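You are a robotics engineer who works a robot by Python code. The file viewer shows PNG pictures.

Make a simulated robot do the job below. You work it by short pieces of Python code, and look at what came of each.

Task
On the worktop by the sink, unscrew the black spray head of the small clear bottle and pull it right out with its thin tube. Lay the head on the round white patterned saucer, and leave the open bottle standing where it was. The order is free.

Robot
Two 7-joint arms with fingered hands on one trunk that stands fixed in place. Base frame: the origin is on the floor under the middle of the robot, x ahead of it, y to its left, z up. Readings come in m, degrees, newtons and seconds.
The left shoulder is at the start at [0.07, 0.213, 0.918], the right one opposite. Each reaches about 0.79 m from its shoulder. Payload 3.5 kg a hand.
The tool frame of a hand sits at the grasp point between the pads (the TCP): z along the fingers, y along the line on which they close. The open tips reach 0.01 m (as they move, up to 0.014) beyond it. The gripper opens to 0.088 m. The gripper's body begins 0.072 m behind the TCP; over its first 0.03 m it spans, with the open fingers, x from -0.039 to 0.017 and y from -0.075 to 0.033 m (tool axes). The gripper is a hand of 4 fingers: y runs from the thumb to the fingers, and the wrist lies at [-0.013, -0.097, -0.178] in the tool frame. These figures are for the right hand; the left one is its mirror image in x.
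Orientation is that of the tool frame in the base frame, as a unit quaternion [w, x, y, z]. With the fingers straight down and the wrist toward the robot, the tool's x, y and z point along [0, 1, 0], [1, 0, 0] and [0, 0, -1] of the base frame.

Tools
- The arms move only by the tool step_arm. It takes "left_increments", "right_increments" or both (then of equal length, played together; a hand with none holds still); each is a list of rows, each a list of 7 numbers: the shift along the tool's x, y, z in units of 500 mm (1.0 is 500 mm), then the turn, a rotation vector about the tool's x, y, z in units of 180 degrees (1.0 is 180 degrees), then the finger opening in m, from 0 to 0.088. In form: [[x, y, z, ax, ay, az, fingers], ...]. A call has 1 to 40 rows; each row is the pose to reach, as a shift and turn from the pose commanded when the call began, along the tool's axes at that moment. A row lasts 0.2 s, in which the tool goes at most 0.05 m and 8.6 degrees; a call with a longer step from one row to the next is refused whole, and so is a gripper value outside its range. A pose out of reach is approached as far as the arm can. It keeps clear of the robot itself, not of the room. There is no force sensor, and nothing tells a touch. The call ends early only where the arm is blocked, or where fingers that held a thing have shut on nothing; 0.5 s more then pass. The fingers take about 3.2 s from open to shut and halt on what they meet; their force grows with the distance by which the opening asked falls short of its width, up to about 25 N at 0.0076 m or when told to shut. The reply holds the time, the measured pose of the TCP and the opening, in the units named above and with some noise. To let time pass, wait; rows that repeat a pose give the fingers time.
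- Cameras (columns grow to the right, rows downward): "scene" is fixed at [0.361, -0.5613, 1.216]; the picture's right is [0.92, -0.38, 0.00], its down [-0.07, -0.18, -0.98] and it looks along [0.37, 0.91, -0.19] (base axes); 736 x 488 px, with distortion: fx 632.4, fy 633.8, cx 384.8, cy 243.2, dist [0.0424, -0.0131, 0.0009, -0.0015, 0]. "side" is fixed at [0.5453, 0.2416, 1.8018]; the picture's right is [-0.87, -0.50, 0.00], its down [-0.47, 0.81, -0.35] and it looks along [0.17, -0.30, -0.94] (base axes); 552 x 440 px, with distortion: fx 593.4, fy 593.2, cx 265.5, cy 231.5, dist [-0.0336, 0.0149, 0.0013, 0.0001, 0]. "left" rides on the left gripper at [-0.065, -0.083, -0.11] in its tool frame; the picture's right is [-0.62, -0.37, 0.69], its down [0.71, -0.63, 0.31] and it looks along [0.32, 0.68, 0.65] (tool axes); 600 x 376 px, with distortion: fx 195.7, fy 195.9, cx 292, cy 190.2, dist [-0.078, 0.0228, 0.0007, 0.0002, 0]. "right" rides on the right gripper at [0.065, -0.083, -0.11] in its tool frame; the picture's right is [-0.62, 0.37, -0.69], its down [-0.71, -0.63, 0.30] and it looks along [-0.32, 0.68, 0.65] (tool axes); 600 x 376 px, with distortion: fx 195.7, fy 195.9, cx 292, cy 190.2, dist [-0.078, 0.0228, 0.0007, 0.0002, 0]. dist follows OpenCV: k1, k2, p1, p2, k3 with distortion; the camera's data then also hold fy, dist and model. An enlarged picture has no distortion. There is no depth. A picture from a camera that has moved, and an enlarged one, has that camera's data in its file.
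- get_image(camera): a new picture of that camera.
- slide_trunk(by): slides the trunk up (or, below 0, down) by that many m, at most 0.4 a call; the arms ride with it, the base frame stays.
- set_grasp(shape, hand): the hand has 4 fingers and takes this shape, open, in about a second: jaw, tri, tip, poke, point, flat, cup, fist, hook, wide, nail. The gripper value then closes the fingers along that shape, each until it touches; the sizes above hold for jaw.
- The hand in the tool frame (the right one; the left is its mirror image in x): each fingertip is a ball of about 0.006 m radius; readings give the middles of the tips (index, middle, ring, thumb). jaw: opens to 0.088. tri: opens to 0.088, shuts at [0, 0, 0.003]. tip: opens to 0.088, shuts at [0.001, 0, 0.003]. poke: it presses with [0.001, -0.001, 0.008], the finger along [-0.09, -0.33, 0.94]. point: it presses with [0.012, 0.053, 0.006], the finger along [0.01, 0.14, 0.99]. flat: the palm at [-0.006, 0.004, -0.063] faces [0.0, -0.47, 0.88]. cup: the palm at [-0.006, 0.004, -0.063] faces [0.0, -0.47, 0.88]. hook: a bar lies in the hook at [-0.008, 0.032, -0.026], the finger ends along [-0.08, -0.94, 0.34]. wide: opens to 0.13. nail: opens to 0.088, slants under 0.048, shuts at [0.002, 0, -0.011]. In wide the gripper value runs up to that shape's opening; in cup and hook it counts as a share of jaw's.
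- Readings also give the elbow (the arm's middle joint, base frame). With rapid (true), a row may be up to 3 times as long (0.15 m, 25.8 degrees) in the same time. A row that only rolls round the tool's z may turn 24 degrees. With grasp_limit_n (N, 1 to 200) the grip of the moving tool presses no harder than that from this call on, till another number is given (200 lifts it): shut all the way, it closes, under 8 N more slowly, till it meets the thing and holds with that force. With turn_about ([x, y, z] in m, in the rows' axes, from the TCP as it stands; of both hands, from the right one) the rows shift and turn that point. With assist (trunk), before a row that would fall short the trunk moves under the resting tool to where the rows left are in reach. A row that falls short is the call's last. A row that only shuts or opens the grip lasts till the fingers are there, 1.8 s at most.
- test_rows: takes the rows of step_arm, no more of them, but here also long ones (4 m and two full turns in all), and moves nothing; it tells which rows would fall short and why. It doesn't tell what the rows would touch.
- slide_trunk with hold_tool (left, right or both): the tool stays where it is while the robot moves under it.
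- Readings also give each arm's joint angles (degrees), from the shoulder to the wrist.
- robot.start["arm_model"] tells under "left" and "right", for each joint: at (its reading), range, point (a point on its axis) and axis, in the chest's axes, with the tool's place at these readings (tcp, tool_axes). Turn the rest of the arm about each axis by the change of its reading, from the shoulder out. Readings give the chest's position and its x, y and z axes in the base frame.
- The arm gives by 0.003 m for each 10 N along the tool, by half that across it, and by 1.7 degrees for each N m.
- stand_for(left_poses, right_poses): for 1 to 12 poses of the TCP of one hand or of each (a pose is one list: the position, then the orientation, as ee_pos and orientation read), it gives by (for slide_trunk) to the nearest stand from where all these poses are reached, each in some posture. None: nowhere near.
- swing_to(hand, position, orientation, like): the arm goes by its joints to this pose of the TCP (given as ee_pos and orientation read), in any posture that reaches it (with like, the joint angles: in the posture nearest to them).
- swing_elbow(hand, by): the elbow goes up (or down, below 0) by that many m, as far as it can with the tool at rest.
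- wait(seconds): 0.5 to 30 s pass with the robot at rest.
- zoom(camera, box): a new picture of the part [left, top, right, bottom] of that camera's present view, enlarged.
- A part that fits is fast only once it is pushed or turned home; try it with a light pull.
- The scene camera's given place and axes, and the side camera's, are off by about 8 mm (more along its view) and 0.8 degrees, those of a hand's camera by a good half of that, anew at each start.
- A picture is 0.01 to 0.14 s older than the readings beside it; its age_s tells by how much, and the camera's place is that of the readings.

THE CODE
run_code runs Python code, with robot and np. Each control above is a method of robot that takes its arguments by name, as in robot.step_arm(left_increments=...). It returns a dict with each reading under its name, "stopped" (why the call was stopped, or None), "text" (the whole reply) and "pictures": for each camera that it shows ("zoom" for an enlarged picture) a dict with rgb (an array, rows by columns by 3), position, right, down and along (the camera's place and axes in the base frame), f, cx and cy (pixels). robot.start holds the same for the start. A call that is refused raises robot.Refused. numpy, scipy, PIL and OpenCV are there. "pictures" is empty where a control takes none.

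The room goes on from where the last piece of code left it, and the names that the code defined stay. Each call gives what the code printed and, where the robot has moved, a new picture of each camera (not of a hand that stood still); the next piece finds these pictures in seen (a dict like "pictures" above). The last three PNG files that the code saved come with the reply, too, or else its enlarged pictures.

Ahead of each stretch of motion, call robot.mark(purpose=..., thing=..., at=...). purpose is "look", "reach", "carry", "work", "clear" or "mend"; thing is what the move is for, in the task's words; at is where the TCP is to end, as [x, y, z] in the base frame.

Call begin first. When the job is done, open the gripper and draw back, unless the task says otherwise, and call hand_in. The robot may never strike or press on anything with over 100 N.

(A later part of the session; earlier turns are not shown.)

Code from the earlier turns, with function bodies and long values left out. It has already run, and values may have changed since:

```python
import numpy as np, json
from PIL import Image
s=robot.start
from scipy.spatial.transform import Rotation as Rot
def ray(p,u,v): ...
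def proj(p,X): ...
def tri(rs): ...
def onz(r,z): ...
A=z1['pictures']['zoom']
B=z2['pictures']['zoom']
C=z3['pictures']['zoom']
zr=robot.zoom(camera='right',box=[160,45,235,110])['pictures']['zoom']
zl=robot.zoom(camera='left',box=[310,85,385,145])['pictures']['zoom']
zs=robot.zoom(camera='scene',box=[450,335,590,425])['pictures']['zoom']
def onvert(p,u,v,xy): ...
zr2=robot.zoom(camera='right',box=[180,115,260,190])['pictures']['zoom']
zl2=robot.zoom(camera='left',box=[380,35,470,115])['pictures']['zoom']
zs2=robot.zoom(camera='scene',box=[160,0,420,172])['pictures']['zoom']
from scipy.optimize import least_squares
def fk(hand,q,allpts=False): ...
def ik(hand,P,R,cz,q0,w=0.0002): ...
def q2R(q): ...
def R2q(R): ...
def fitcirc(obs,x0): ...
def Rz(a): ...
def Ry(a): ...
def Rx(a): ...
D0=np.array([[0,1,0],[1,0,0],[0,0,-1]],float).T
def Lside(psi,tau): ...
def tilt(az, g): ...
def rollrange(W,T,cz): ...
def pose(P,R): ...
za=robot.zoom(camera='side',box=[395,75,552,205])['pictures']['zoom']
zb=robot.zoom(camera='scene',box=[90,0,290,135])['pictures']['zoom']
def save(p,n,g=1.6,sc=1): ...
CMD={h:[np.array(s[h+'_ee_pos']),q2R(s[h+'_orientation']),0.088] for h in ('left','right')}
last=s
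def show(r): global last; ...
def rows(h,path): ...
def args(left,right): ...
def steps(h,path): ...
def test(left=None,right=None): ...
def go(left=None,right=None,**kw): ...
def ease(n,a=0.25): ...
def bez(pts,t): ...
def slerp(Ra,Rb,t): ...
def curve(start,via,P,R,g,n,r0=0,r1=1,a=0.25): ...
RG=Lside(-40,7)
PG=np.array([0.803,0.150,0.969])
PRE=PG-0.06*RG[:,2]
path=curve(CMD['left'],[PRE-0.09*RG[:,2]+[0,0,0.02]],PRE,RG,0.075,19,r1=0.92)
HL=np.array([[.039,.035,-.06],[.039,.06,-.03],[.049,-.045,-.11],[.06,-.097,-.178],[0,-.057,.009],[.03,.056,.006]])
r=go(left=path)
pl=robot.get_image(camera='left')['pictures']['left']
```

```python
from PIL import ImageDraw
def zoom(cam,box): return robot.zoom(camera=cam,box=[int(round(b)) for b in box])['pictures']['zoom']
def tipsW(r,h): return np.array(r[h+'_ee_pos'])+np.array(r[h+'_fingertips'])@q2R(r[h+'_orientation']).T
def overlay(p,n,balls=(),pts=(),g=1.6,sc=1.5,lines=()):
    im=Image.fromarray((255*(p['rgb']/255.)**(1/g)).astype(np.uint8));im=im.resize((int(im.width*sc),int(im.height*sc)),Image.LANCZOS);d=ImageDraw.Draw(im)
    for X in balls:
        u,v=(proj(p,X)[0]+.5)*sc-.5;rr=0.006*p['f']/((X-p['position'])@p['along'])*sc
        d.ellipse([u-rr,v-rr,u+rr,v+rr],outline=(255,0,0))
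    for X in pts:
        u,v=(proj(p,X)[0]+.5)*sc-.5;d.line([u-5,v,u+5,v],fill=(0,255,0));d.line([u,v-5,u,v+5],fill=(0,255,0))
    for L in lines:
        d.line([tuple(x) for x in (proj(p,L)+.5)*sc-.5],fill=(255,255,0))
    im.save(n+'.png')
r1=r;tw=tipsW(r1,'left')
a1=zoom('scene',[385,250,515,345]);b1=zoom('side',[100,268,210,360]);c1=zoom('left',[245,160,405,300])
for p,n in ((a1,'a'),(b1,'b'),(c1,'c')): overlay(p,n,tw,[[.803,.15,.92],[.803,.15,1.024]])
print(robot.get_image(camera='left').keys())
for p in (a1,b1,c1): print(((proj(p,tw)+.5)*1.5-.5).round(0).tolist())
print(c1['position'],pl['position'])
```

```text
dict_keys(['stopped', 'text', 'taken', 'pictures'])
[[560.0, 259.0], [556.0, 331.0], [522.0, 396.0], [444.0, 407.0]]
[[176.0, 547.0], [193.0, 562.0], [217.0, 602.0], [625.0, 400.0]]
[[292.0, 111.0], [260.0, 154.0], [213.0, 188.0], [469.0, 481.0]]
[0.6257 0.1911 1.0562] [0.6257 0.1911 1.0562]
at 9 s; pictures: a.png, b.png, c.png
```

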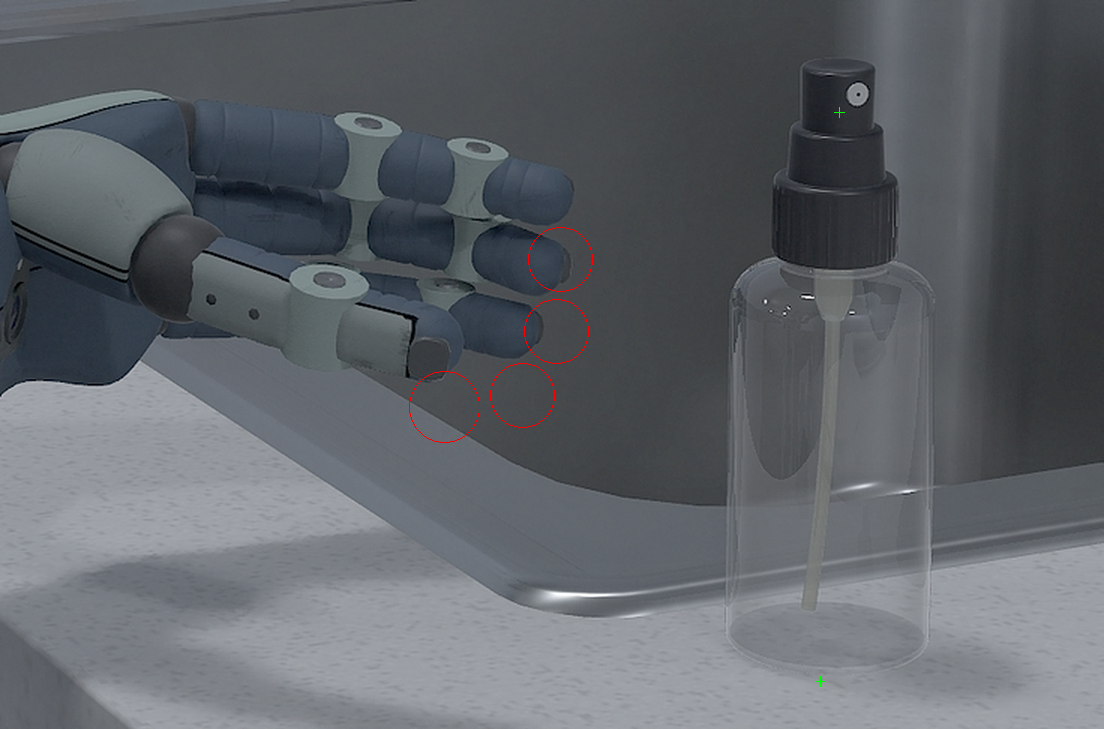

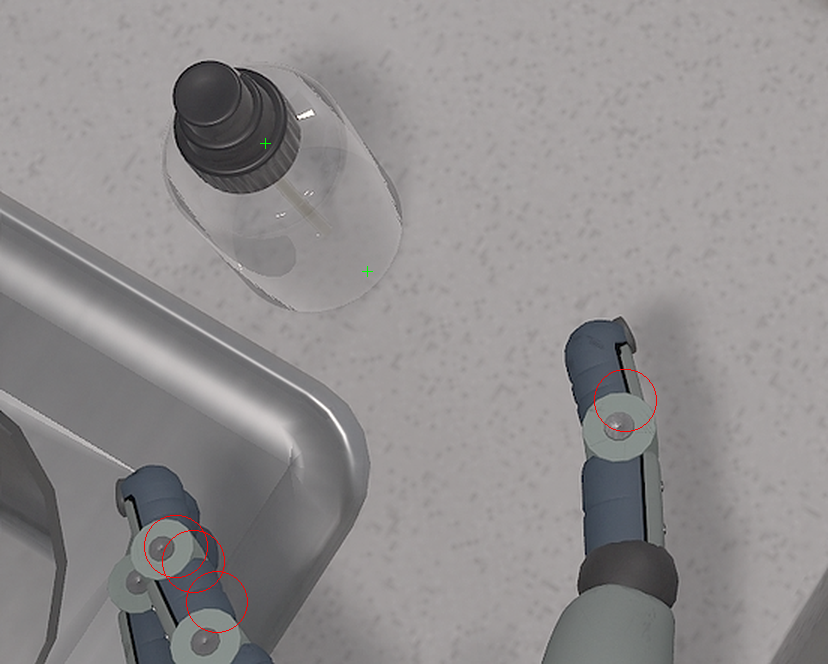

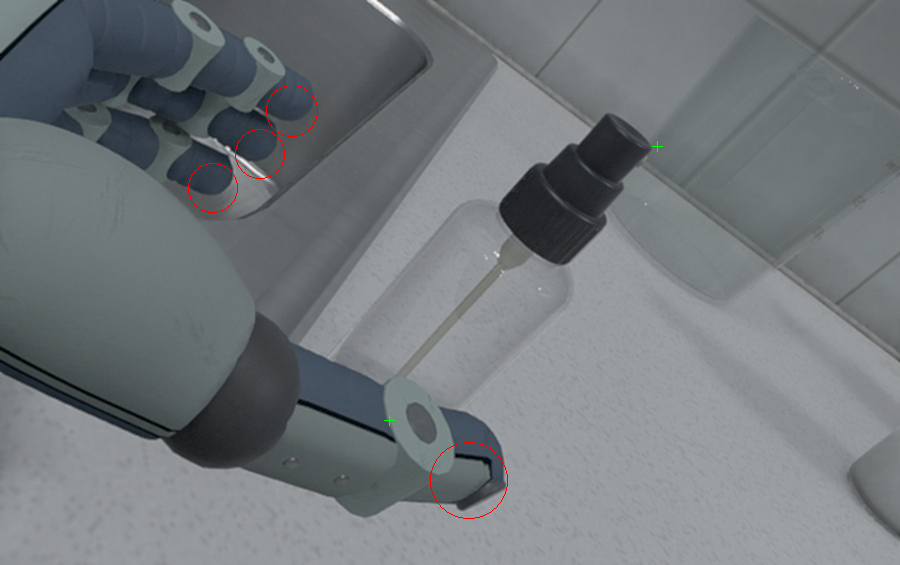

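```python
CAMS=['scene','side','left','right']
def corr(p,cam,cal=None):
    c=(CAL if cal is None else cal)[cam]
    M=np.array([p['right'],p['down'],p['along']]).T
    M2=M@Rot.from_rotvec(c[3:]).as_matrix()
    q=dict(p);q['position']=np.array(p['position'])+M@c[:3];q['right'],q['down'],q['along']=M2.T
    return q
def un(uv,sc=1.5): return (np.array(uv,float)+.5)/sc-.5
OBS=[] # cam, picture, uv, point name or (group, known xyz), sigma in m
def add(cam,p,uv,pt,sig=0.0006,sc=1): OBS.append((cam,{k:v for k,v in p.items() if k!='rgb'},un(uv,sc),pt,sig))
for cam,p,uv in (('scene',A,(373.5,66)),('side',B,(229,148)),('right',zr,(335,92)),('left',zl,(199,125))): add(cam,p,uv,'top',0.0005 if cam in('scene','side') else 0.0013)
for cam,p,uv in (('scene',A,(366.5,425)),('side',B,(305,240)),('right',zr,(246,264)),('left',zl,(333,266))): add(cam,p,uv,'bot',0.0008 if cam in('scene','side') else 0.0018)
for cam,p,uv in (('side',C,(272,209)),('scene',zs,(359,275)),('right',zr2,(302,197)),('left',zl2,(288,201))): add(cam,p,uv,'saucer',0.0006 if cam in('scene','side') else 0.0013)
add('left',c1,(630,133),'top',0.0008,1.5)
for i,uv in enumerate([(541,193),(535,264),(505,328),(427,343)]): add('scene',a1,uv,('g1',tw[i]),sc=1.5)
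for i,uv in ((0,(153,495)),(3,(596,351))): add('side',b1,uv,('g1',tw[i]),sc=1.5)
for i,uv in enumerate([(288,95),(252,137),(207,171),(463,451)]): add('left',c1,uv,(None,tw[i]),sc=1.5)
tl0=tipsW(s,'left');tr0=tipsW(s,'right')
add('scene',zs2,(253,318),('g0r',tr0[3]),0.0008);add('scene',zb,(359,442),('g0l',tl0[3]),0.0008)
add('side',za,(358,410),('g0r',tr0[3]),0.001);add('side',za,(68,279),('g0r',tr0[0]),0.001)
PT0=dict(top=[.803,.15,1.024],bot=[.803,.15,.92],saucer=[.74,-.02,.925])
def ba():
    global CAL,PTS
    names=list(PT0);groups=sorted({o[3][0] for o in OBS if not isinstance(o[3],str) and o[3][0]})
    def unpack(x):
        return {c:x[6*i:6*i+6] for i,c in enumerate(CAMS)},{n:x[24+3*i:27+3*i] for i,n in enumerate(names+groups)}
    def f(x):
        cal,pt=unpack(x);e=[]
        for cam,p,uv,P,sig in OBS:
            X=pt[P] if isinstance(P,str) else P[1]+(pt[P[0]] if P[0] else 0)
            q=corr(p,cam,cal);e+=list((proj(q,X)[0]-uv)*((X-q['position'])@q['along'])/q['f']/sig)
        for c in CAMS:
            k=1 if c in('scene','side') else .6
            e+=list(cal[c]/(k*np.array([.005,.005,.009,.009,.009,.009])))
        for g in groups: e+=list(pt[g]/0.0008)
        e+=list((pt['top']-pt['bot'])[:2]/0.0002)
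        return np.array(e)
    x0=np.r_[np.zeros(24),np.concatenate([PT0[n] for n in names]),np.zeros(3*len(groups))]
    r=least_squares(f,x0,x_scale=0.005);CAL,PTS=unpack(r.x)
    sd=np.sqrt(np.diag(np.linalg.inv(r.jac.T@r.jac)))
    for c in CAMS: print(c,(CAL[c][:3]*1000).round(1),np.degrees(CAL[c][3:]).round(2))
    for i,n in enumerate(names+groups): print(n,PTS[n],sd[24+3*i:27+3*i])
    print('res',np.linalg.norm(r.fun[:2*len(OBS)].reshape(-1,2),axis=1).round(1))
ba()
```

```text
scene [  1.2  -1.4 -13.2] [-0.74  0.1   0.83]
side [ 1.8  4.3 -1.9] [-0.36  0.28 -0.02]
left [2.2 4.3 0.5] [ 0.05 -0.35 -0.21]
right [ 2.7 -1.3 -0.8] [0.19 0.26 0.02]
top [0.8093 0.1521 1.0189] [0.0009 0.0006 0.0007]
bot [0.8093 0.1522 0.912 ] [0.0009 0.0006 0.0011]
saucer [ 0.7459 -0.0195  0.9159] [0.001  0.0009 0.0012]
g0l [ 0.0002 -0.     -0.0001] [0.0007 0.0008 0.0007]
g0r [-0.0003 -0.0002 -0.0001] [0.0007 0.0008 0.0007]
g1 [-0.0004 -0.0001 -0.0003] [0.0007 0.0006 0.0006]
res [0.2 0.6 0.4 0.6 0.7 1.5 0.3 0.3 0.4 0.2 0.8 0.9 0.1 0.2 0.8 0.1 0.7 0.9
 0.9 0.7 1.4 0.6 1.6 0.4 0.2 1.2 1.6]
at 9 s; pictures: none, as the robot has not moved
```

```python
BOT=PTS['bot'].copy();Ac=corr(A,'scene')
for name,(u1,u2,v) in dict(top=(350,397,67),btn_bot=(349,397,104),mid_bot=(342,404,135),col_top=(333,412,141),col_bot=(332,411,185),shoulder=(306,435,215),bottom=(302,431,425),tube=(351,360,409)).items():
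    a=onvert(Ac,u1,v,BOT);b=onvert(Ac,u2,v,BOT);print(name,(a+b)/2-BOT,round(np.linalg.norm(a-b),4))
RG=Lside(-40,5);PG=BOT+[0,0,0.047]-0.001*RG[:,2]
robot.mark(purpose='reach',thing='small clear bottle',at=PG.tolist())
path=curve(CMD['left'],[PG-0.03*RG[:,2]],PG,RG,0.058,7)
path+=[(PG,RG,0.040),(PG,RG,0.0)]
test(left=path)
r2=go(left=path)
tw=tipsW(r2,'left')
a2=zoom('scene',[415,250,545,345]);b2=zoom('side',[85,250,195,342]);c2=zoom('left',[245,130,405,290])
for p,n,c in ((a2,'a','scene'),(b2,'b','side'),(c2,'c','left')): overlay(corr(p,c),n,tw,[PTS['top'],PTS['bot']])
```

```text
top [ 0.0002 -0.0001  0.1065] 0.013
btn_bot [ 0.0002 -0.0001  0.0958] 0.0134
mid_bot [ 0.0004 -0.0002  0.0868] 0.0173
col_top [ 0.0003 -0.0002  0.0851] 0.022
col_bot [ 0.0002 -0.0001  0.0722] 0.0221
shoulder [ 0.0001 -0.0001  0.0634] 0.0362
bottom [ 0.0002 -0.0001  0.0006] 0.0367
tube [-0.0025  0.0016  0.0053] 0.0026
left 9 rows, max step (np.float64(0.0127), np.float64(0.38))
every row is in reach
left fingertips at the last pose, as now bent (base frame): [[0.837, 0.184, 0.965], [0.837, 0.185, 0.951], [0.833, 0.188, 0.938], [0.779, 0.117, 0.96]]
t 12.1 stopped None chest [0.0045, -0.0005, 1.1377]
left [0.807  0.1528 0.9617] err mm [-1.5  0.   2.6] deg [ 0.1 -0.   0.2] w 0.0273 q [81.9, 18.9, 58.9, 46.0, -17.1, 28.1, 17.9] elb [0.3533, 0.283, 1.0798]
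   tips [[-0.0047, 0.0218, 0.0026], [0.0093, 0.0222, 0.0026], [0.0223, 0.0221, 0.0001], [-0.001, -0.0198, 0.0013]]
right [ 0.4991 -0.1041  1.2201] err mm [ 0.  -0.3  0.1] deg [0.  0.  0.1] w 0.0876 q [167.5, 11.0, 40.8, 94.8, 47.2, -36.3, -9.7] elb [0.1534, -0.2491, 1.4192]
   tips [[0.0054, 0.0495, 0.003], [-0.0098, 0.0495, 0.0033], [-0.023, 0.0503, 0.0002], [-0.0006, -0.0509, 0.0011]]
at 12 s; pictures: scene, left, side, a.png, b.png, c.png
```

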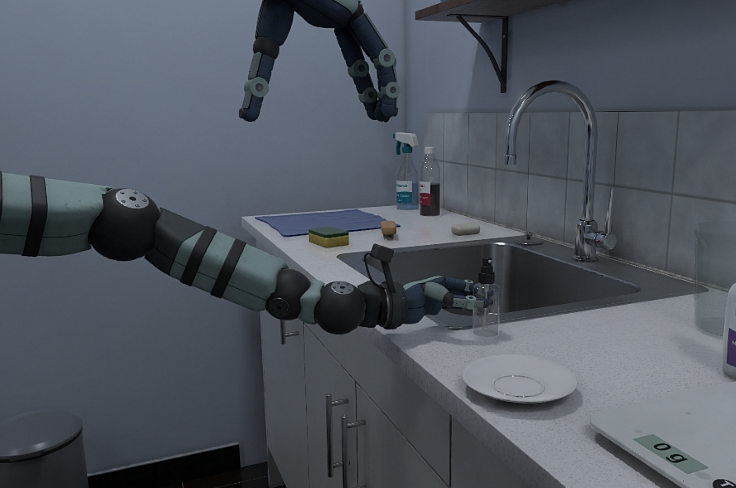

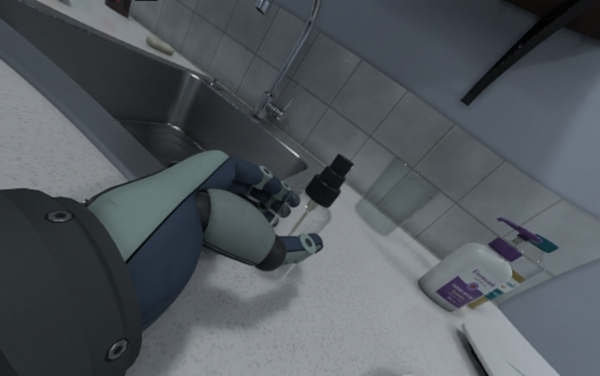

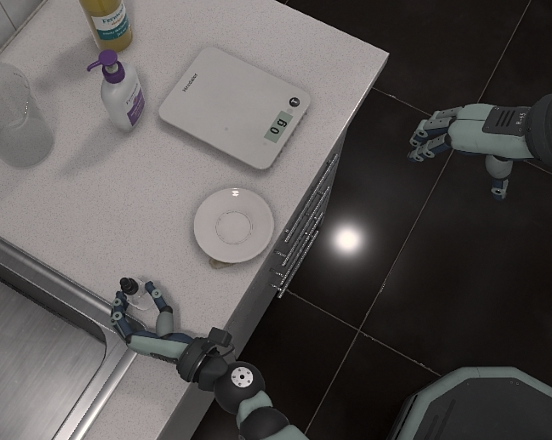

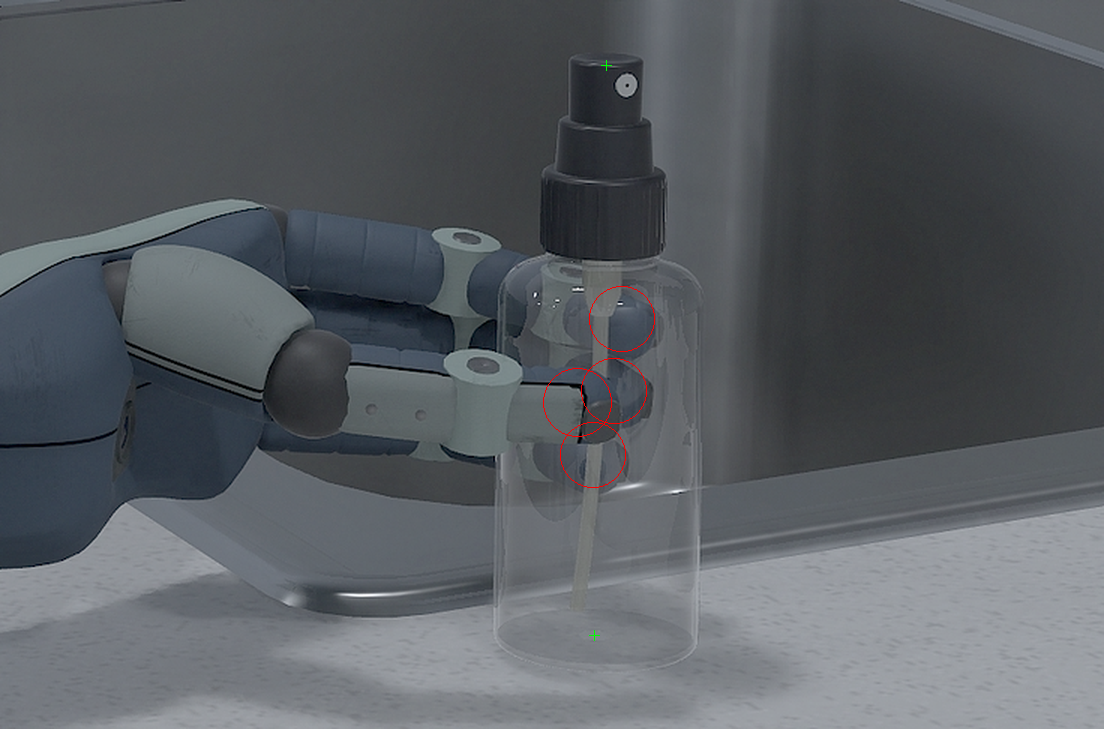

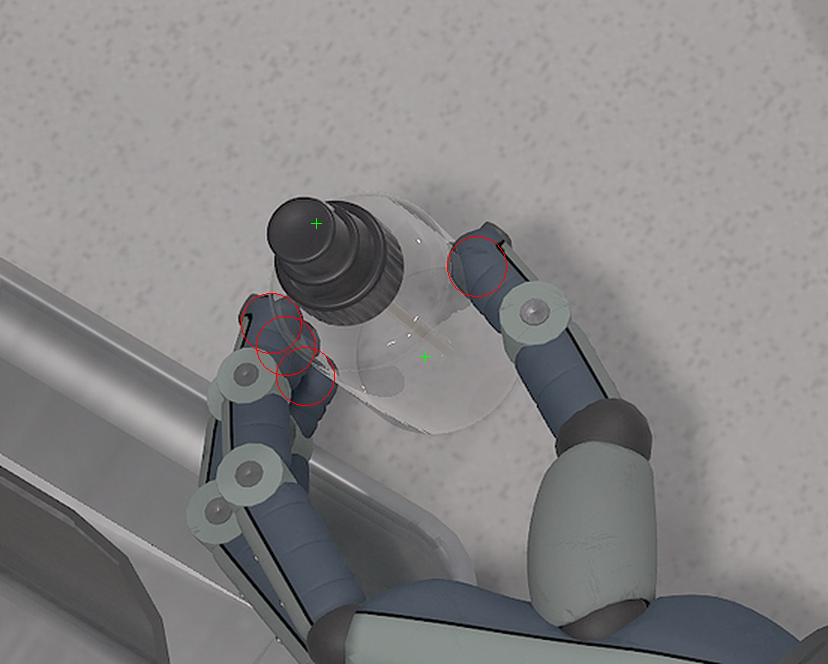

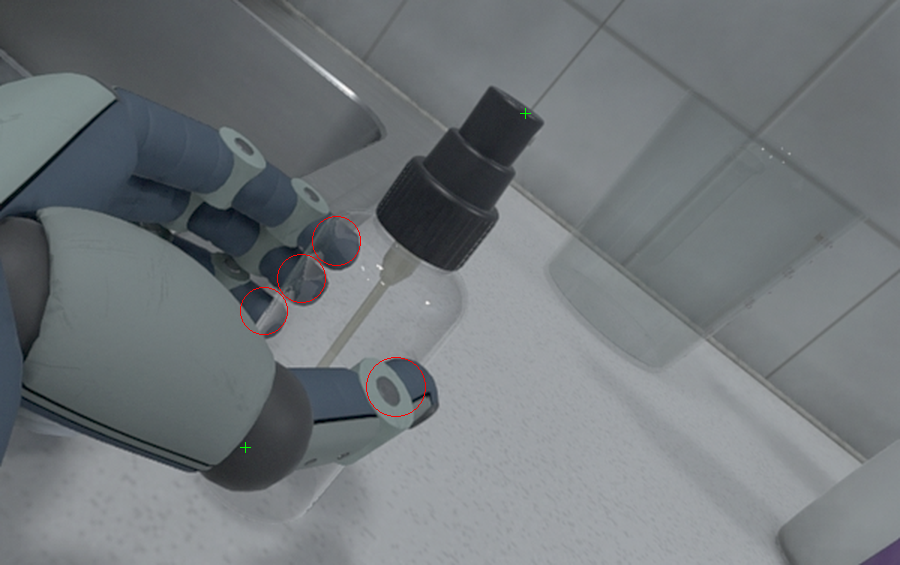

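```python
def cr(p,cam,uv,sc=1.5): return ray(corr(p,cam),*un(uv,sc))
t2=tri([cr(a2,'scene',(606,60)),cr(b2,'side',(301,229)),cr(c2,'left',(517,107))]);b2_=tri([cr(a2,'scene',(596,635)),cr(b2,'side',(441,355))])
print(t2,b2_)
PL=np.array(r2['left_ee_pos']);RL=q2R(r2['left_orientation'])
topL=RL.T@(t2[0]-PL);botL=RL.T@(b2_[0]-PL);uL=(topL-botL)/np.linalg.norm(topL-botL);colL=topL-0.028*uL
print(topL,botL,uL,colL)
def align(a,b):
    v=np.cross(a,b);n=np.linalg.norm(v)
    return np.eye(3) if n<1e-9 else Rot.from_rotvec(v/n*np.arctan2(n,a@b)).as_matrix()
W=np.array([0.68,0.0,1.045]);T=tilt(-168,30);u=T[:,2]
RLw=T@Lside(-65,5);RLw=align(RLw@uL,u)@RLw;PLw=W-RLw@colL
robot.mark(purpose='reach',thing='black spray head',at=W.tolist())
r=robot.set_grasp(shape='tri',hand='right');show(r)
GP=np.array([-0.001,0,0.003])
def Rpose(r,up=0,g=0.05):
    R=T@Rz(r)@D0;return (W+up*u-R@GP,R,g)
for r0,r1_ in ((-50,100),(-70,110),(-60,120)):
    rp=[Rpose(r0,.05),Rpose(r0)]+[Rpose(a) for a in np.linspace(r0,r1_,7)[1:]]+[Rpose(a) for a in np.linspace(r1_,r0,7)[1:]]
    print(r0,r1_);test(left=[(PLw,RLw,0)]*len(rp),right=rp)
save(zoom('scene',[220,0,420,135]),'a')
```

```text
(array([0.811 , 0.1545, 1.019 ]), [0.0003, 0.0002, 0.0003]) (array([0.8071, 0.1499, 0.913 ]), [0.001, 0.001])
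[-0.0572  0.004  -0.003 ] [ 0.0484 -0.0023  0.0061] [-0.9945  0.0589 -0.0866] [-0.0294  0.0024 -0.0006]
t 13.0 stopped None chest [0.0044, -0.0005, 1.1377]
left [0.807  0.1526 0.9618] err mm [-1.5 -0.2  2.7] deg [ 0.1 -0.   0.2] w 0.0273 q [81.8, 18.9, 58.8, 46.0, -17.1, 28.1, 17.9] elb [0.3533, 0.283, 1.0798]
   tips [[-0.0047, 0.0218, 0.0026], [0.0093, 0.0222, 0.0026], [0.0223, 0.0221, 0.0001], [-0.001, -0.0198, 0.0013]]
right [ 0.4991 -0.1042  1.2201] err mm [ 0.  -0.4  0.1] deg [0.  0.  0.1] w 0.0862 q [167.5, 11.0, 40.8, 94.8, 47.2, -36.3, -9.7] elb [0.1534, -0.2491, 1.4192]
   tips [[0.0071, 0.0488, 0.0022], [-0.0066, 0.0493, 0.0028], [-0.021, -0.006, -0.0425], [-0.0006, -0.0509, 0.0011]]
-50 100
left 14 rows, max step (np.float64(0.1971), np.float64(41.31))
right 14 rows, max step (np.float64(0.2249), np.float64(57.81))
every row is in reach
left fingertips at the last pose, as now bent (base frame): [[0.707, 0.01, 1.036], [0.714, 0.013, 1.024], [0.719, 0.018, 1.013], [0.677, -0.005, 1.011]]
right fingertips at the last pose, as now bent (base frame): [[0.712, -0.034, 1.062], [0.704, -0.043, 1.055], [0.64, -0.013, 1.076], [0.649, 0.039, 1.037]]
-70 110
left 14 rows, max step (np.float64(0.1971), np.float64(41.31))
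right 14 rows, max step (np.float64(0.2248), np.float64(75.4))
right hand would fall short: row 1, 2, 3, 14 (row 1: the arm would meet the robot's body; short by 0.04 m and 13.0 degrees; another posture of the arm reaches the last pose; with assist the robot looks for a place from which the rows are in reach)
left fingertips at the last pose, as now bent (base frame): [[0.707, 0.01, 1.036], [0.714, 0.013, 1.024], [0.719, 0.018, 1.013], [0.677, -0.005, 1.011]]
right fingertips at the last pose, as now bent (base frame): [[0.7, -0.044, 1.054], [0.69, -0.049, 1.047], [0.638, -0.006, 1.076], [0.662, 0.047, 1.045]]
-60 120
left 14 rows, max step (np.float64(0.1971), np.float64(41.31))
right 14 rows, max step (np.float64(0.2248), np.float64(66.45))
right hand would fall short: row 1, 2, 14 (row 1: the arm would meet the robot's body; short by 0.018 m and 6.0 degrees; another posture of the arm reaches the last pose; with assist the robot looks for a place from which the rows are in reach)
left fingertips at the last pose, as now bent (base frame): [[0.707, 0.01, 1.036], [0.714, 0.013, 1.024], [0.719, 0.018, 1.013], [0.677, -0.005, 1.011]]
right fingertips at the last pose, as now bent (base frame): [[0.706, -0.04, 1.058], [0.697, -0.047, 1.051], [0.638, -0.009, 1.076], [0.655, 0.044, 1.041]]
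at 13 s; pictures: scene, side, a.png
```

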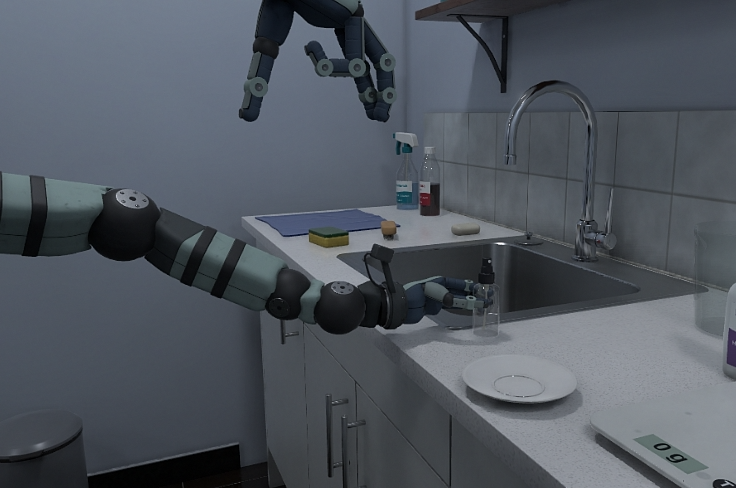

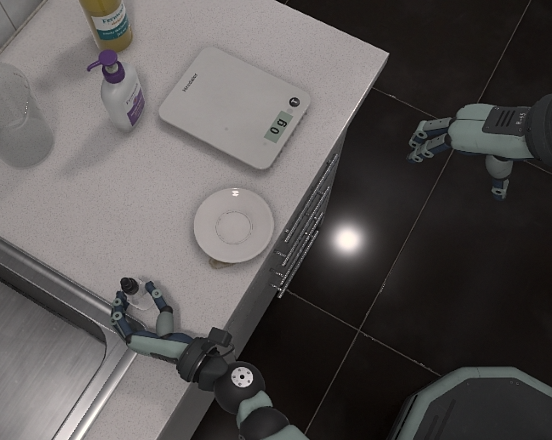

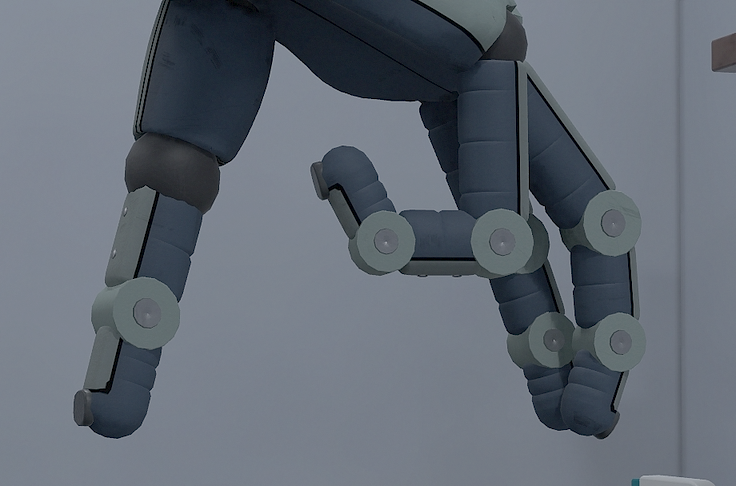

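```python
GP=np.array([0,0,0.003])
def setwork(W_,az,g,psi):
    global W,T,u,RLw,PLw
    W=np.array(W_);T=tilt(az,g);u=T[:,2]
    RLw=T@Lside(psi,5);RLw=align(RLw@uL,u)@RLw;PLw=W-RLw@colL
for cfg in (([0.68,0,1.045],-168,30,-65),([0.68,0,1.045],-168,30,-85),([0.68,-0.03,1.045],-168,30,-65),([0.67,-0.03,1.05],-170,33,-70),([0.66,-0.04,1.05],-175,30,-70),([0.68,-0.03,1.05],-175,35,-70),([0.66,-0.02,1.05],-160,30,-70)):
    setwork(*cfg)
    angs=[-30,-40,-50,-60,-70,-30,0,30,60,90,110,120,130,140,150]
    rp=[Rpose(a) for a in angs]
    t=robot.test_rows(**args([(PLw,RLw,0)]*len(rp),rp))['text'].split('\n')
    print(cfg,[x[:150] for x in t if 'fingertips' not in x], ik('left',PLw,RLw,1.138,np.array(last['left_joint angles']))[0].round(0))
```

```text
([0.68, 0, 1.045], -168, 30, -65) ['right hand would fall short: row 13, 14, 15 (row 13: the arm is stretched; short by 0.001 m and 9.0 degrees; no clear posture reaches the last pose fr'] [ 81.  14.  46.  56. -61.  25. -17.]
([0.68, 0, 1.045], -168, 30, -85) ['right hand would fall short: row 13, 14, 15 (row 13: the arm is stretched; short by 0.002 m and 9.0 degrees; no clear posture reaches the last pose fr'] [ 82.  15.  45.  41. -57.  -3.  -3.]
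([0.68, -0.03, 1.045], -168, 30, -65) ['right hand would fall short: row 5, 13, 14, 15 (row 5: joint 2 at its end (1 is at the shoulder); short by 0.0 m and 8.0 degrees; no clear posture rea'] [ 81.  10.  45.  54. -59.  27. -16.]
([0.67, -0.03, 1.05], -170, 33, -70) ['right hand would fall short: row 15 (row 15: the arm is stretched; short by 0.001 m and 9.0 degrees; the last pose is in reach with the trunk moved by'] [ 81.  11.  45.  52. -61.  21. -16.]
([0.66, -0.04, 1.05], -175, 30, -70) ["right hand would fall short: row 5, 15 (row 5: the arm would meet the robot's body; short by 0.0 m and 7.0 degrees; the last pose is in reach with the"] [ 81.  11.  46.  57. -61.  23. -17.]
([0.68, -0.03, 1.05], -175, 35, -70) ['right hand would fall short: row 5, 15 (row 5: joint 2, 5 at its end (1 is at the shoulder); short by 0.0 m and 7.0 degrees; no clear posture reaches '] [ 76.   6.  44.  36. -63.  19.  -8.]
([0.66, -0.02, 1.05], -160, 30, -70) ['right hand would fall short: row 15 (row 15: the arm is stretched; short by 0.002 m and 12.0 degrees; no clear posture reaches the last pose from here'] [ 87.  18.  45.  68. -56.  23. -23.]
at 13 s; pictures: scene, side
```

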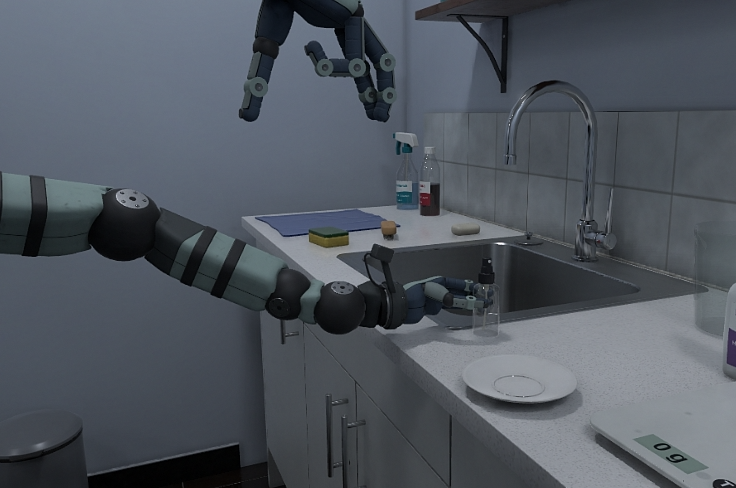

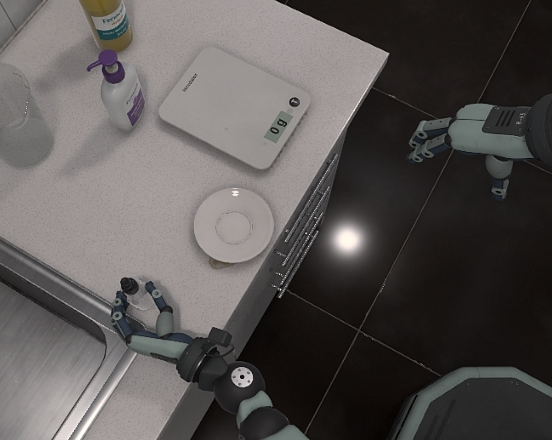

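```python
setwork([0.665,-0.02,1.05],-165,32,-75)
PLG,RLG=CMD['left'][0].copy(),CMD['left'][1].copy()
n=15
lp=curve(CMD['left'],[PLG+[0,0,0.07]],PLw,RLw,0.0,n,r0=0.12)
pr=Rpose(-50,0.052,0.046)
rp=curve(CMD['right'],[pr[0]+0.08*u],pr[0],pr[1],pr[2],n,r1=0.95)
print([round(float(np.linalg.norm(l[0]+l[1]@topL-r[0])),3) for l,r in zip(lp,rp)])
print('lowest',[round(float((P+HL@R.T)[:,2].min()),3) for P,R,g in lp])
ex=[Rpose(a) for a in (-50,-20,20,60,100,130,60,0,-50)]
t=test(left=lp+[lp[-1]]*len(ex),right=rp+ex)
if t['text'].startswith('every'):
    robot.mark(purpose='carry',thing='small clear bottle',at=PLw.tolist())
    r3=go(left=lp,right=rp)
    def look(X,half=0.06,cams=('scene','side','left','right')):
        o={}
        for c in cams:
            p=corr(robot.get_image(camera=c)['pictures'][c],c);uu,vv=proj(p,X)[0];k=half*p['f']/((X-p['position'])@p['along'])
            H,Wd=p['rgb'].shape[:2]
            o[c]=corr(zoom(c,[max(0,uu-k),max(0,vv-k),min(Wd,uu+k),min(H,vv+k)]),c)
        return o
    V3=look(W,0.07)
    PL=np.array(r3['left_ee_pos']);RL=q2R(r3['left_orientation'])
    for c,nm in (('scene','a'),('side','b'),('right','c')): overlay(V3[c],nm,np.r_[tipsW(r3,'left'),tipsW(r3,'right')],[PL+RL@topL,PL+RL@botL])
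```

```text
[0.451, 0.439, 0.419, 0.389, 0.354, 0.317, 0.28, 0.241, 0.2, 0.159, 0.116, 0.076, 0.047, 0.031, 0.027]
lowest [0.917, 0.921, 0.929, 0.932, 0.933, 0.933, 0.934, 0.934, 0.934, 0.934, 0.933, 0.933, 0.933, 0.932, 0.932]
left 24 rows, max step (np.float64(0.0296), np.float64(4.99))
right 24 rows, max step (np.float64(0.052), np.float64(70.0))
every row is in reach
left fingertips at the last pose, as now bent (base frame): [[0.693, -0.013, 1.042], [0.701, -0.01, 1.031], [0.707, -0.004, 1.02], [0.661, -0.02, 1.015]]
right fingertips at the last pose, as now bent (base frame): [[0.696, -0.055, 1.066], [0.688, -0.064, 1.059], [0.623, -0.035, 1.079], [0.634, 0.018, 1.042]]
t 17.0 stopped None chest [0.0042, -0.0003, 1.1368]
left [ 0.6772 -0.014   1.027 ] err mm [-1.8  0.2  2.3] deg [ 0.  -0.1 -0.1] w 0.0264 q [87.9, 15.2, 39.7, 60.3, -59.4, 18.5, -15.4] elb [0.3581, 0.271, 1.1018]
   tips [[-0.0057, 0.0213, 0.0028], [0.0087, 0.0216, 0.0027], [0.0223, 0.0221, 0.0001], [0.0012, -0.021, 0.0026]]
right [ 0.636  -0.0283  1.0979] err mm [-0.8 -0.8  1.3] deg [-0.  -0.2 -0. ] w 0.045 q [137.7, -15.6, 41.7, 75.7, 64.5, -5.8, 53.5] elb [0.2734, -0.1172, 1.3304]
   tips [[0.0074, 0.0293, 0.0032], [-0.007, 0.0289, 0.0031], [-0.0212, -0.0065, -0.0468], [-0.0004, -0.0286, 0.003]]
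at 17 s; pictures: scene, right, left, side, a.png, b.png, c.png
```

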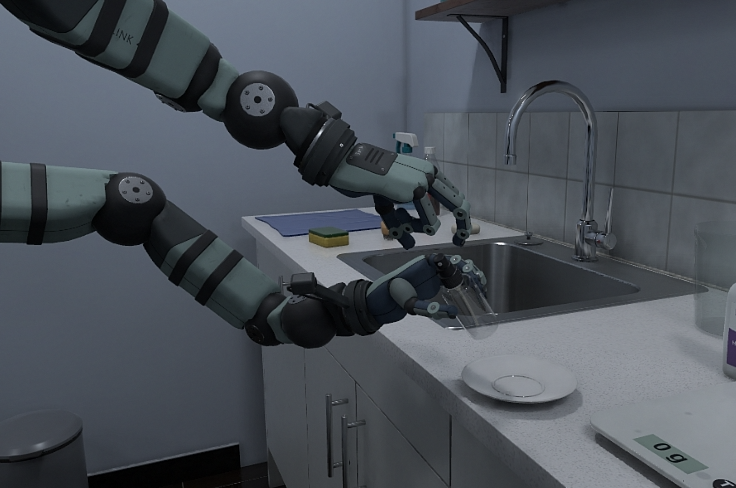

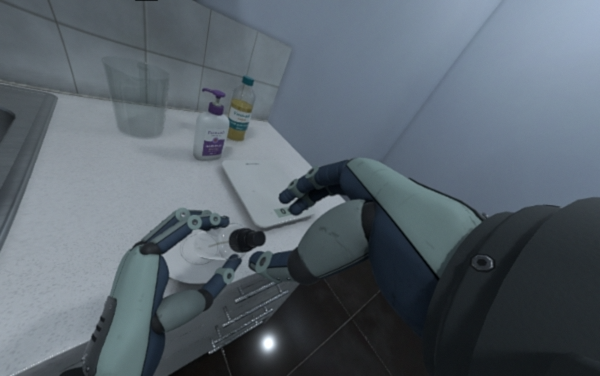

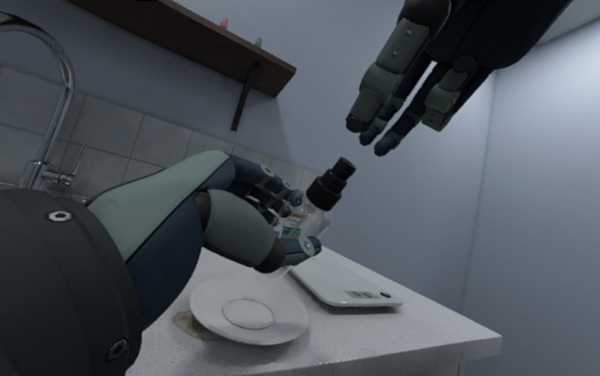

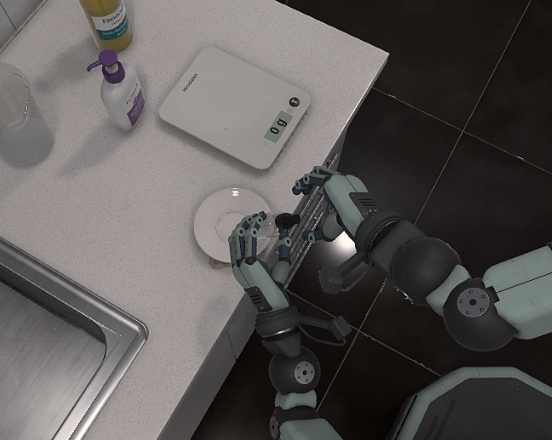

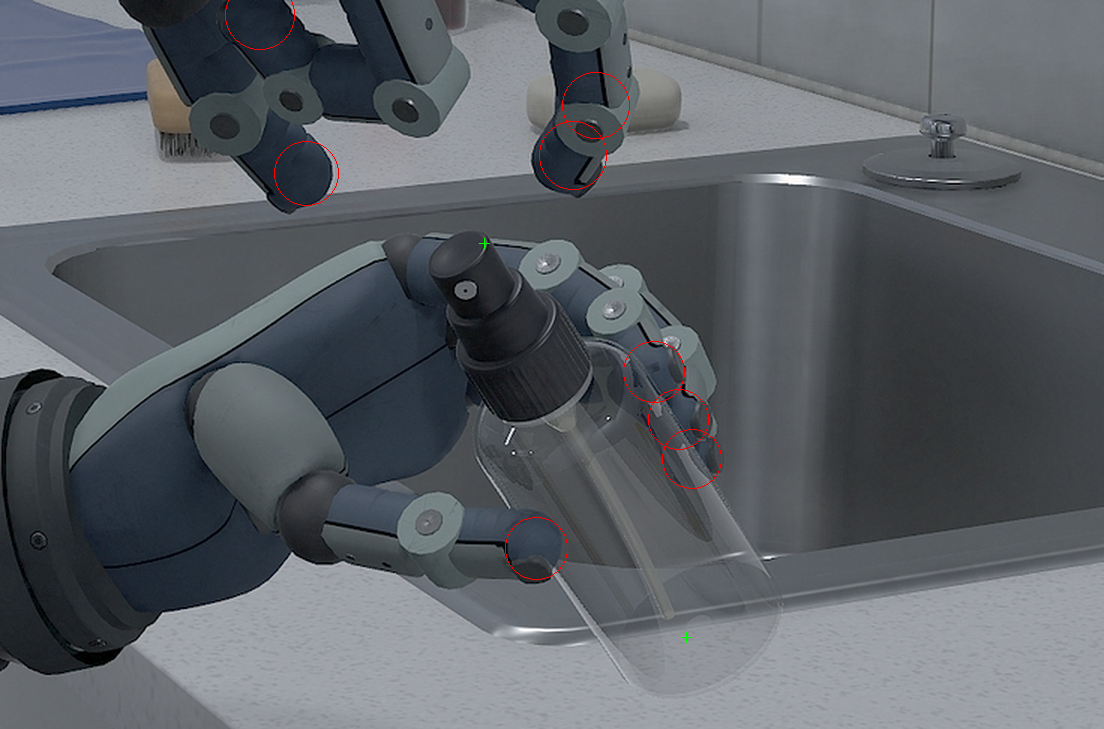

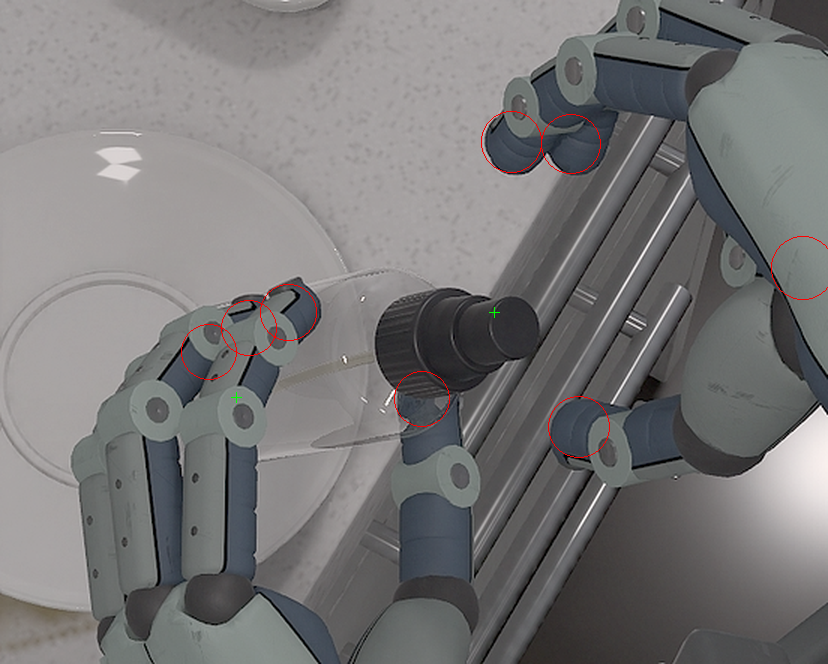

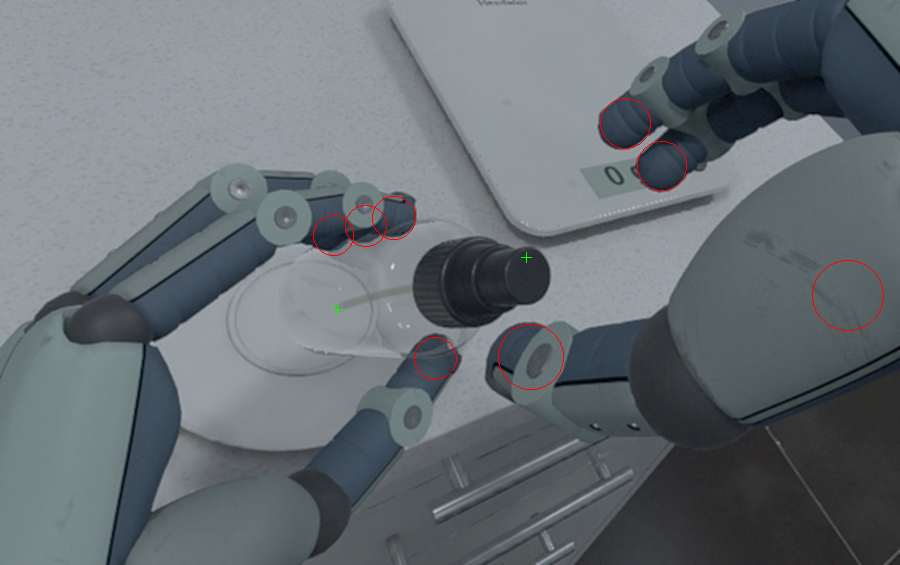

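```python
def fitaxis(V,tops,edges,x0,rad=0.0182,sc=1.5):
    def f(x):
        t=x[:3];d=x[3:6]/np.linalg.norm(x[3:6]);e=[]
        for c,uv in tops:
            o,r_=ray(V[c],*un(uv,sc));e+=list(np.cross(t-o,r_))
        for c,uv in edges:
            o,r_=ray(V[c],*un(uv,sc));n=np.cross(r_,d);n/=np.linalg.norm(n);e.append(abs((t-o)@n)-rad)
        e.append(np.linalg.norm(x[3:6])-1)
        return np.array(e)
    r=least_squares(f,x0);print('res mm',(r.fun*1000).round(1));return r.x[:3],r.x[3:6]/np.linalg.norm(r.x[3:6])
t3,u3=fitaxis(V3,[('scene',(460,255)),('side',(514,327)),('right',(528,275))],[('scene',(560,578)),('scene',(625,680)),('scene',(720,500)),('scene',(770,580)),('side',(335,274)),('side',(270,457)),('side',(390,441)),('right',(320,352)),('right',(395,358))],np.r_[PL+RL@topL,u])
print(t3,u3,u,np.degrees(np.arccos(u@u3)))
topL=RL.T@(t3-PL);uL=RL.T@u3;botL=topL-0.1068*uL;colL=topL-0.028*uL
print(topL,uL,botL,'collar',t3-0.028*u3)
def cyl(t,d,a,b,r,p):
    c0=t-a*d;c1=t-b*d;n=np.cross(c0-p['position'],d);n/=np.linalg.norm(n);m=np.cross(d,n)
    th=np.linspace(0,2*np.pi,40)[:,None]
    return [np.array([c0+r*n,c1+r*n]),np.array([c0-r*n,c1-r*n]),c0+r*(np.cos(th)*n+np.sin(th)*m),c1+r*(np.cos(th)*n+np.sin(th)*m)]
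def model(t,d,p): return cyl(t,d,0.0212,0.0346,0.011,p)+cyl(t,d,0.044,0.1062,0.0182,p)
for c,nm in (('scene','a'),('side','b'),('left','c')): overlay(V3[c],nm,[],[t3],lines=model(t3,u3,V3[c]))
```

```text
res mm [-0.2  0.1  0.2 -0.5  0.2 -0.2  0.1 -0.7  0.5 -0.2  0.2 -1.3 -1.2  0.6
  0.   0.6 -1.7 -0.4  0. ]
[ 0.6444 -0.0227  1.0744] [-0.5702 -0.102   0.8152] [-0.5119 -0.1372  0.848 ] 4.334608401507214
[-0.0581 -0.0003 -0.0051] [-0.9909  0.0001 -0.1343] [ 0.0478 -0.0003  0.0093] collar [ 0.6604 -0.0198  1.0516]
at 17 s; pictures: a.png, b.png, c.png
```

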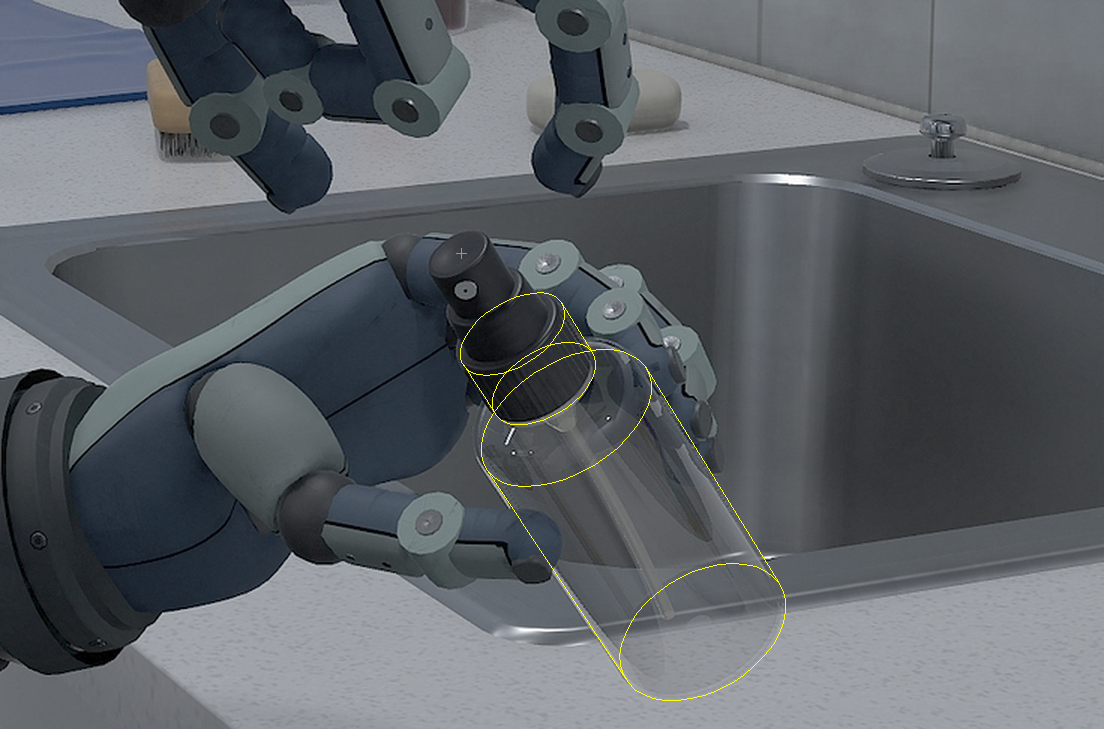

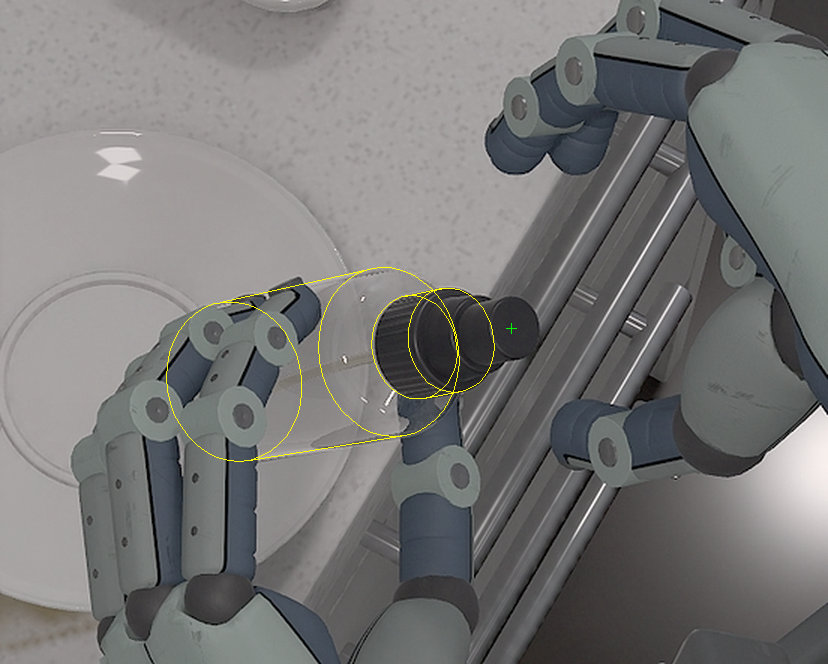

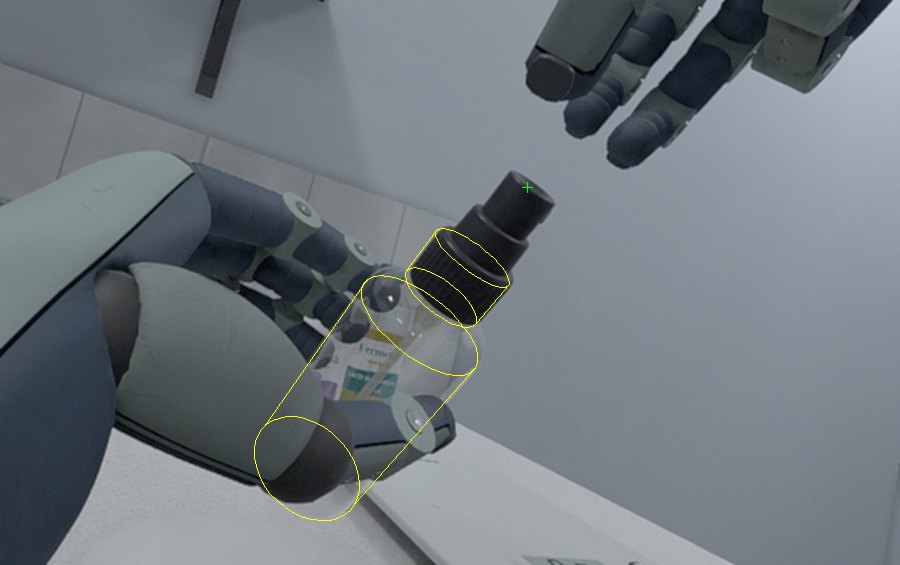

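```python
biasR=np.array([-0.0008,-0.0006,0.0013])
T=align(u,u3)@T;u=T[:,2];COL=t3-0.0275*u3;W=COL-biasR
pg=Rpose(-50,0,0.036)
rp=curve(CMD['right'],[pg[0]+0.03*u],pg[0],pg[1],pg[2],6,r1=0.7)+[Rpose(-50,0,0.030),Rpose(-50,0,0.0)]
t=test(right=rp+[Rpose(a,0,0) for a in (-20,20,60,100,130,60,0,-50)])
if t['text'].startswith('every'):
    robot.mark(purpose='reach',thing='black spray head',at=pg[0].tolist())
    r4=go(right=rp)
    V4=look(COL,0.06)
    for c,nm in (('scene','a'),('side','b'),('left','c')): overlay(V4[c],nm,[],[t3],lines=model(t3,u3,V4[c]))
```

```text
right 16 rows, max step (np.float64(0.0115), np.float64(70.0))
right hand would fall short: row 13, 14 (row 13: the arm would meet the robot's body; short by 0.0 m and 160.0 degrees; another posture of the arm reaches the last pose; with assist the robot looks for a place from which the rows are in reach)
right fingertips at the last pose, as now bent (base frame): [[0.68, -0.038, 1.064], [0.671, -0.047, 1.056], [0.615, -0.033, 1.08], [0.644, 0.003, 1.044]]
at 17 s; pictures: scene, side
```

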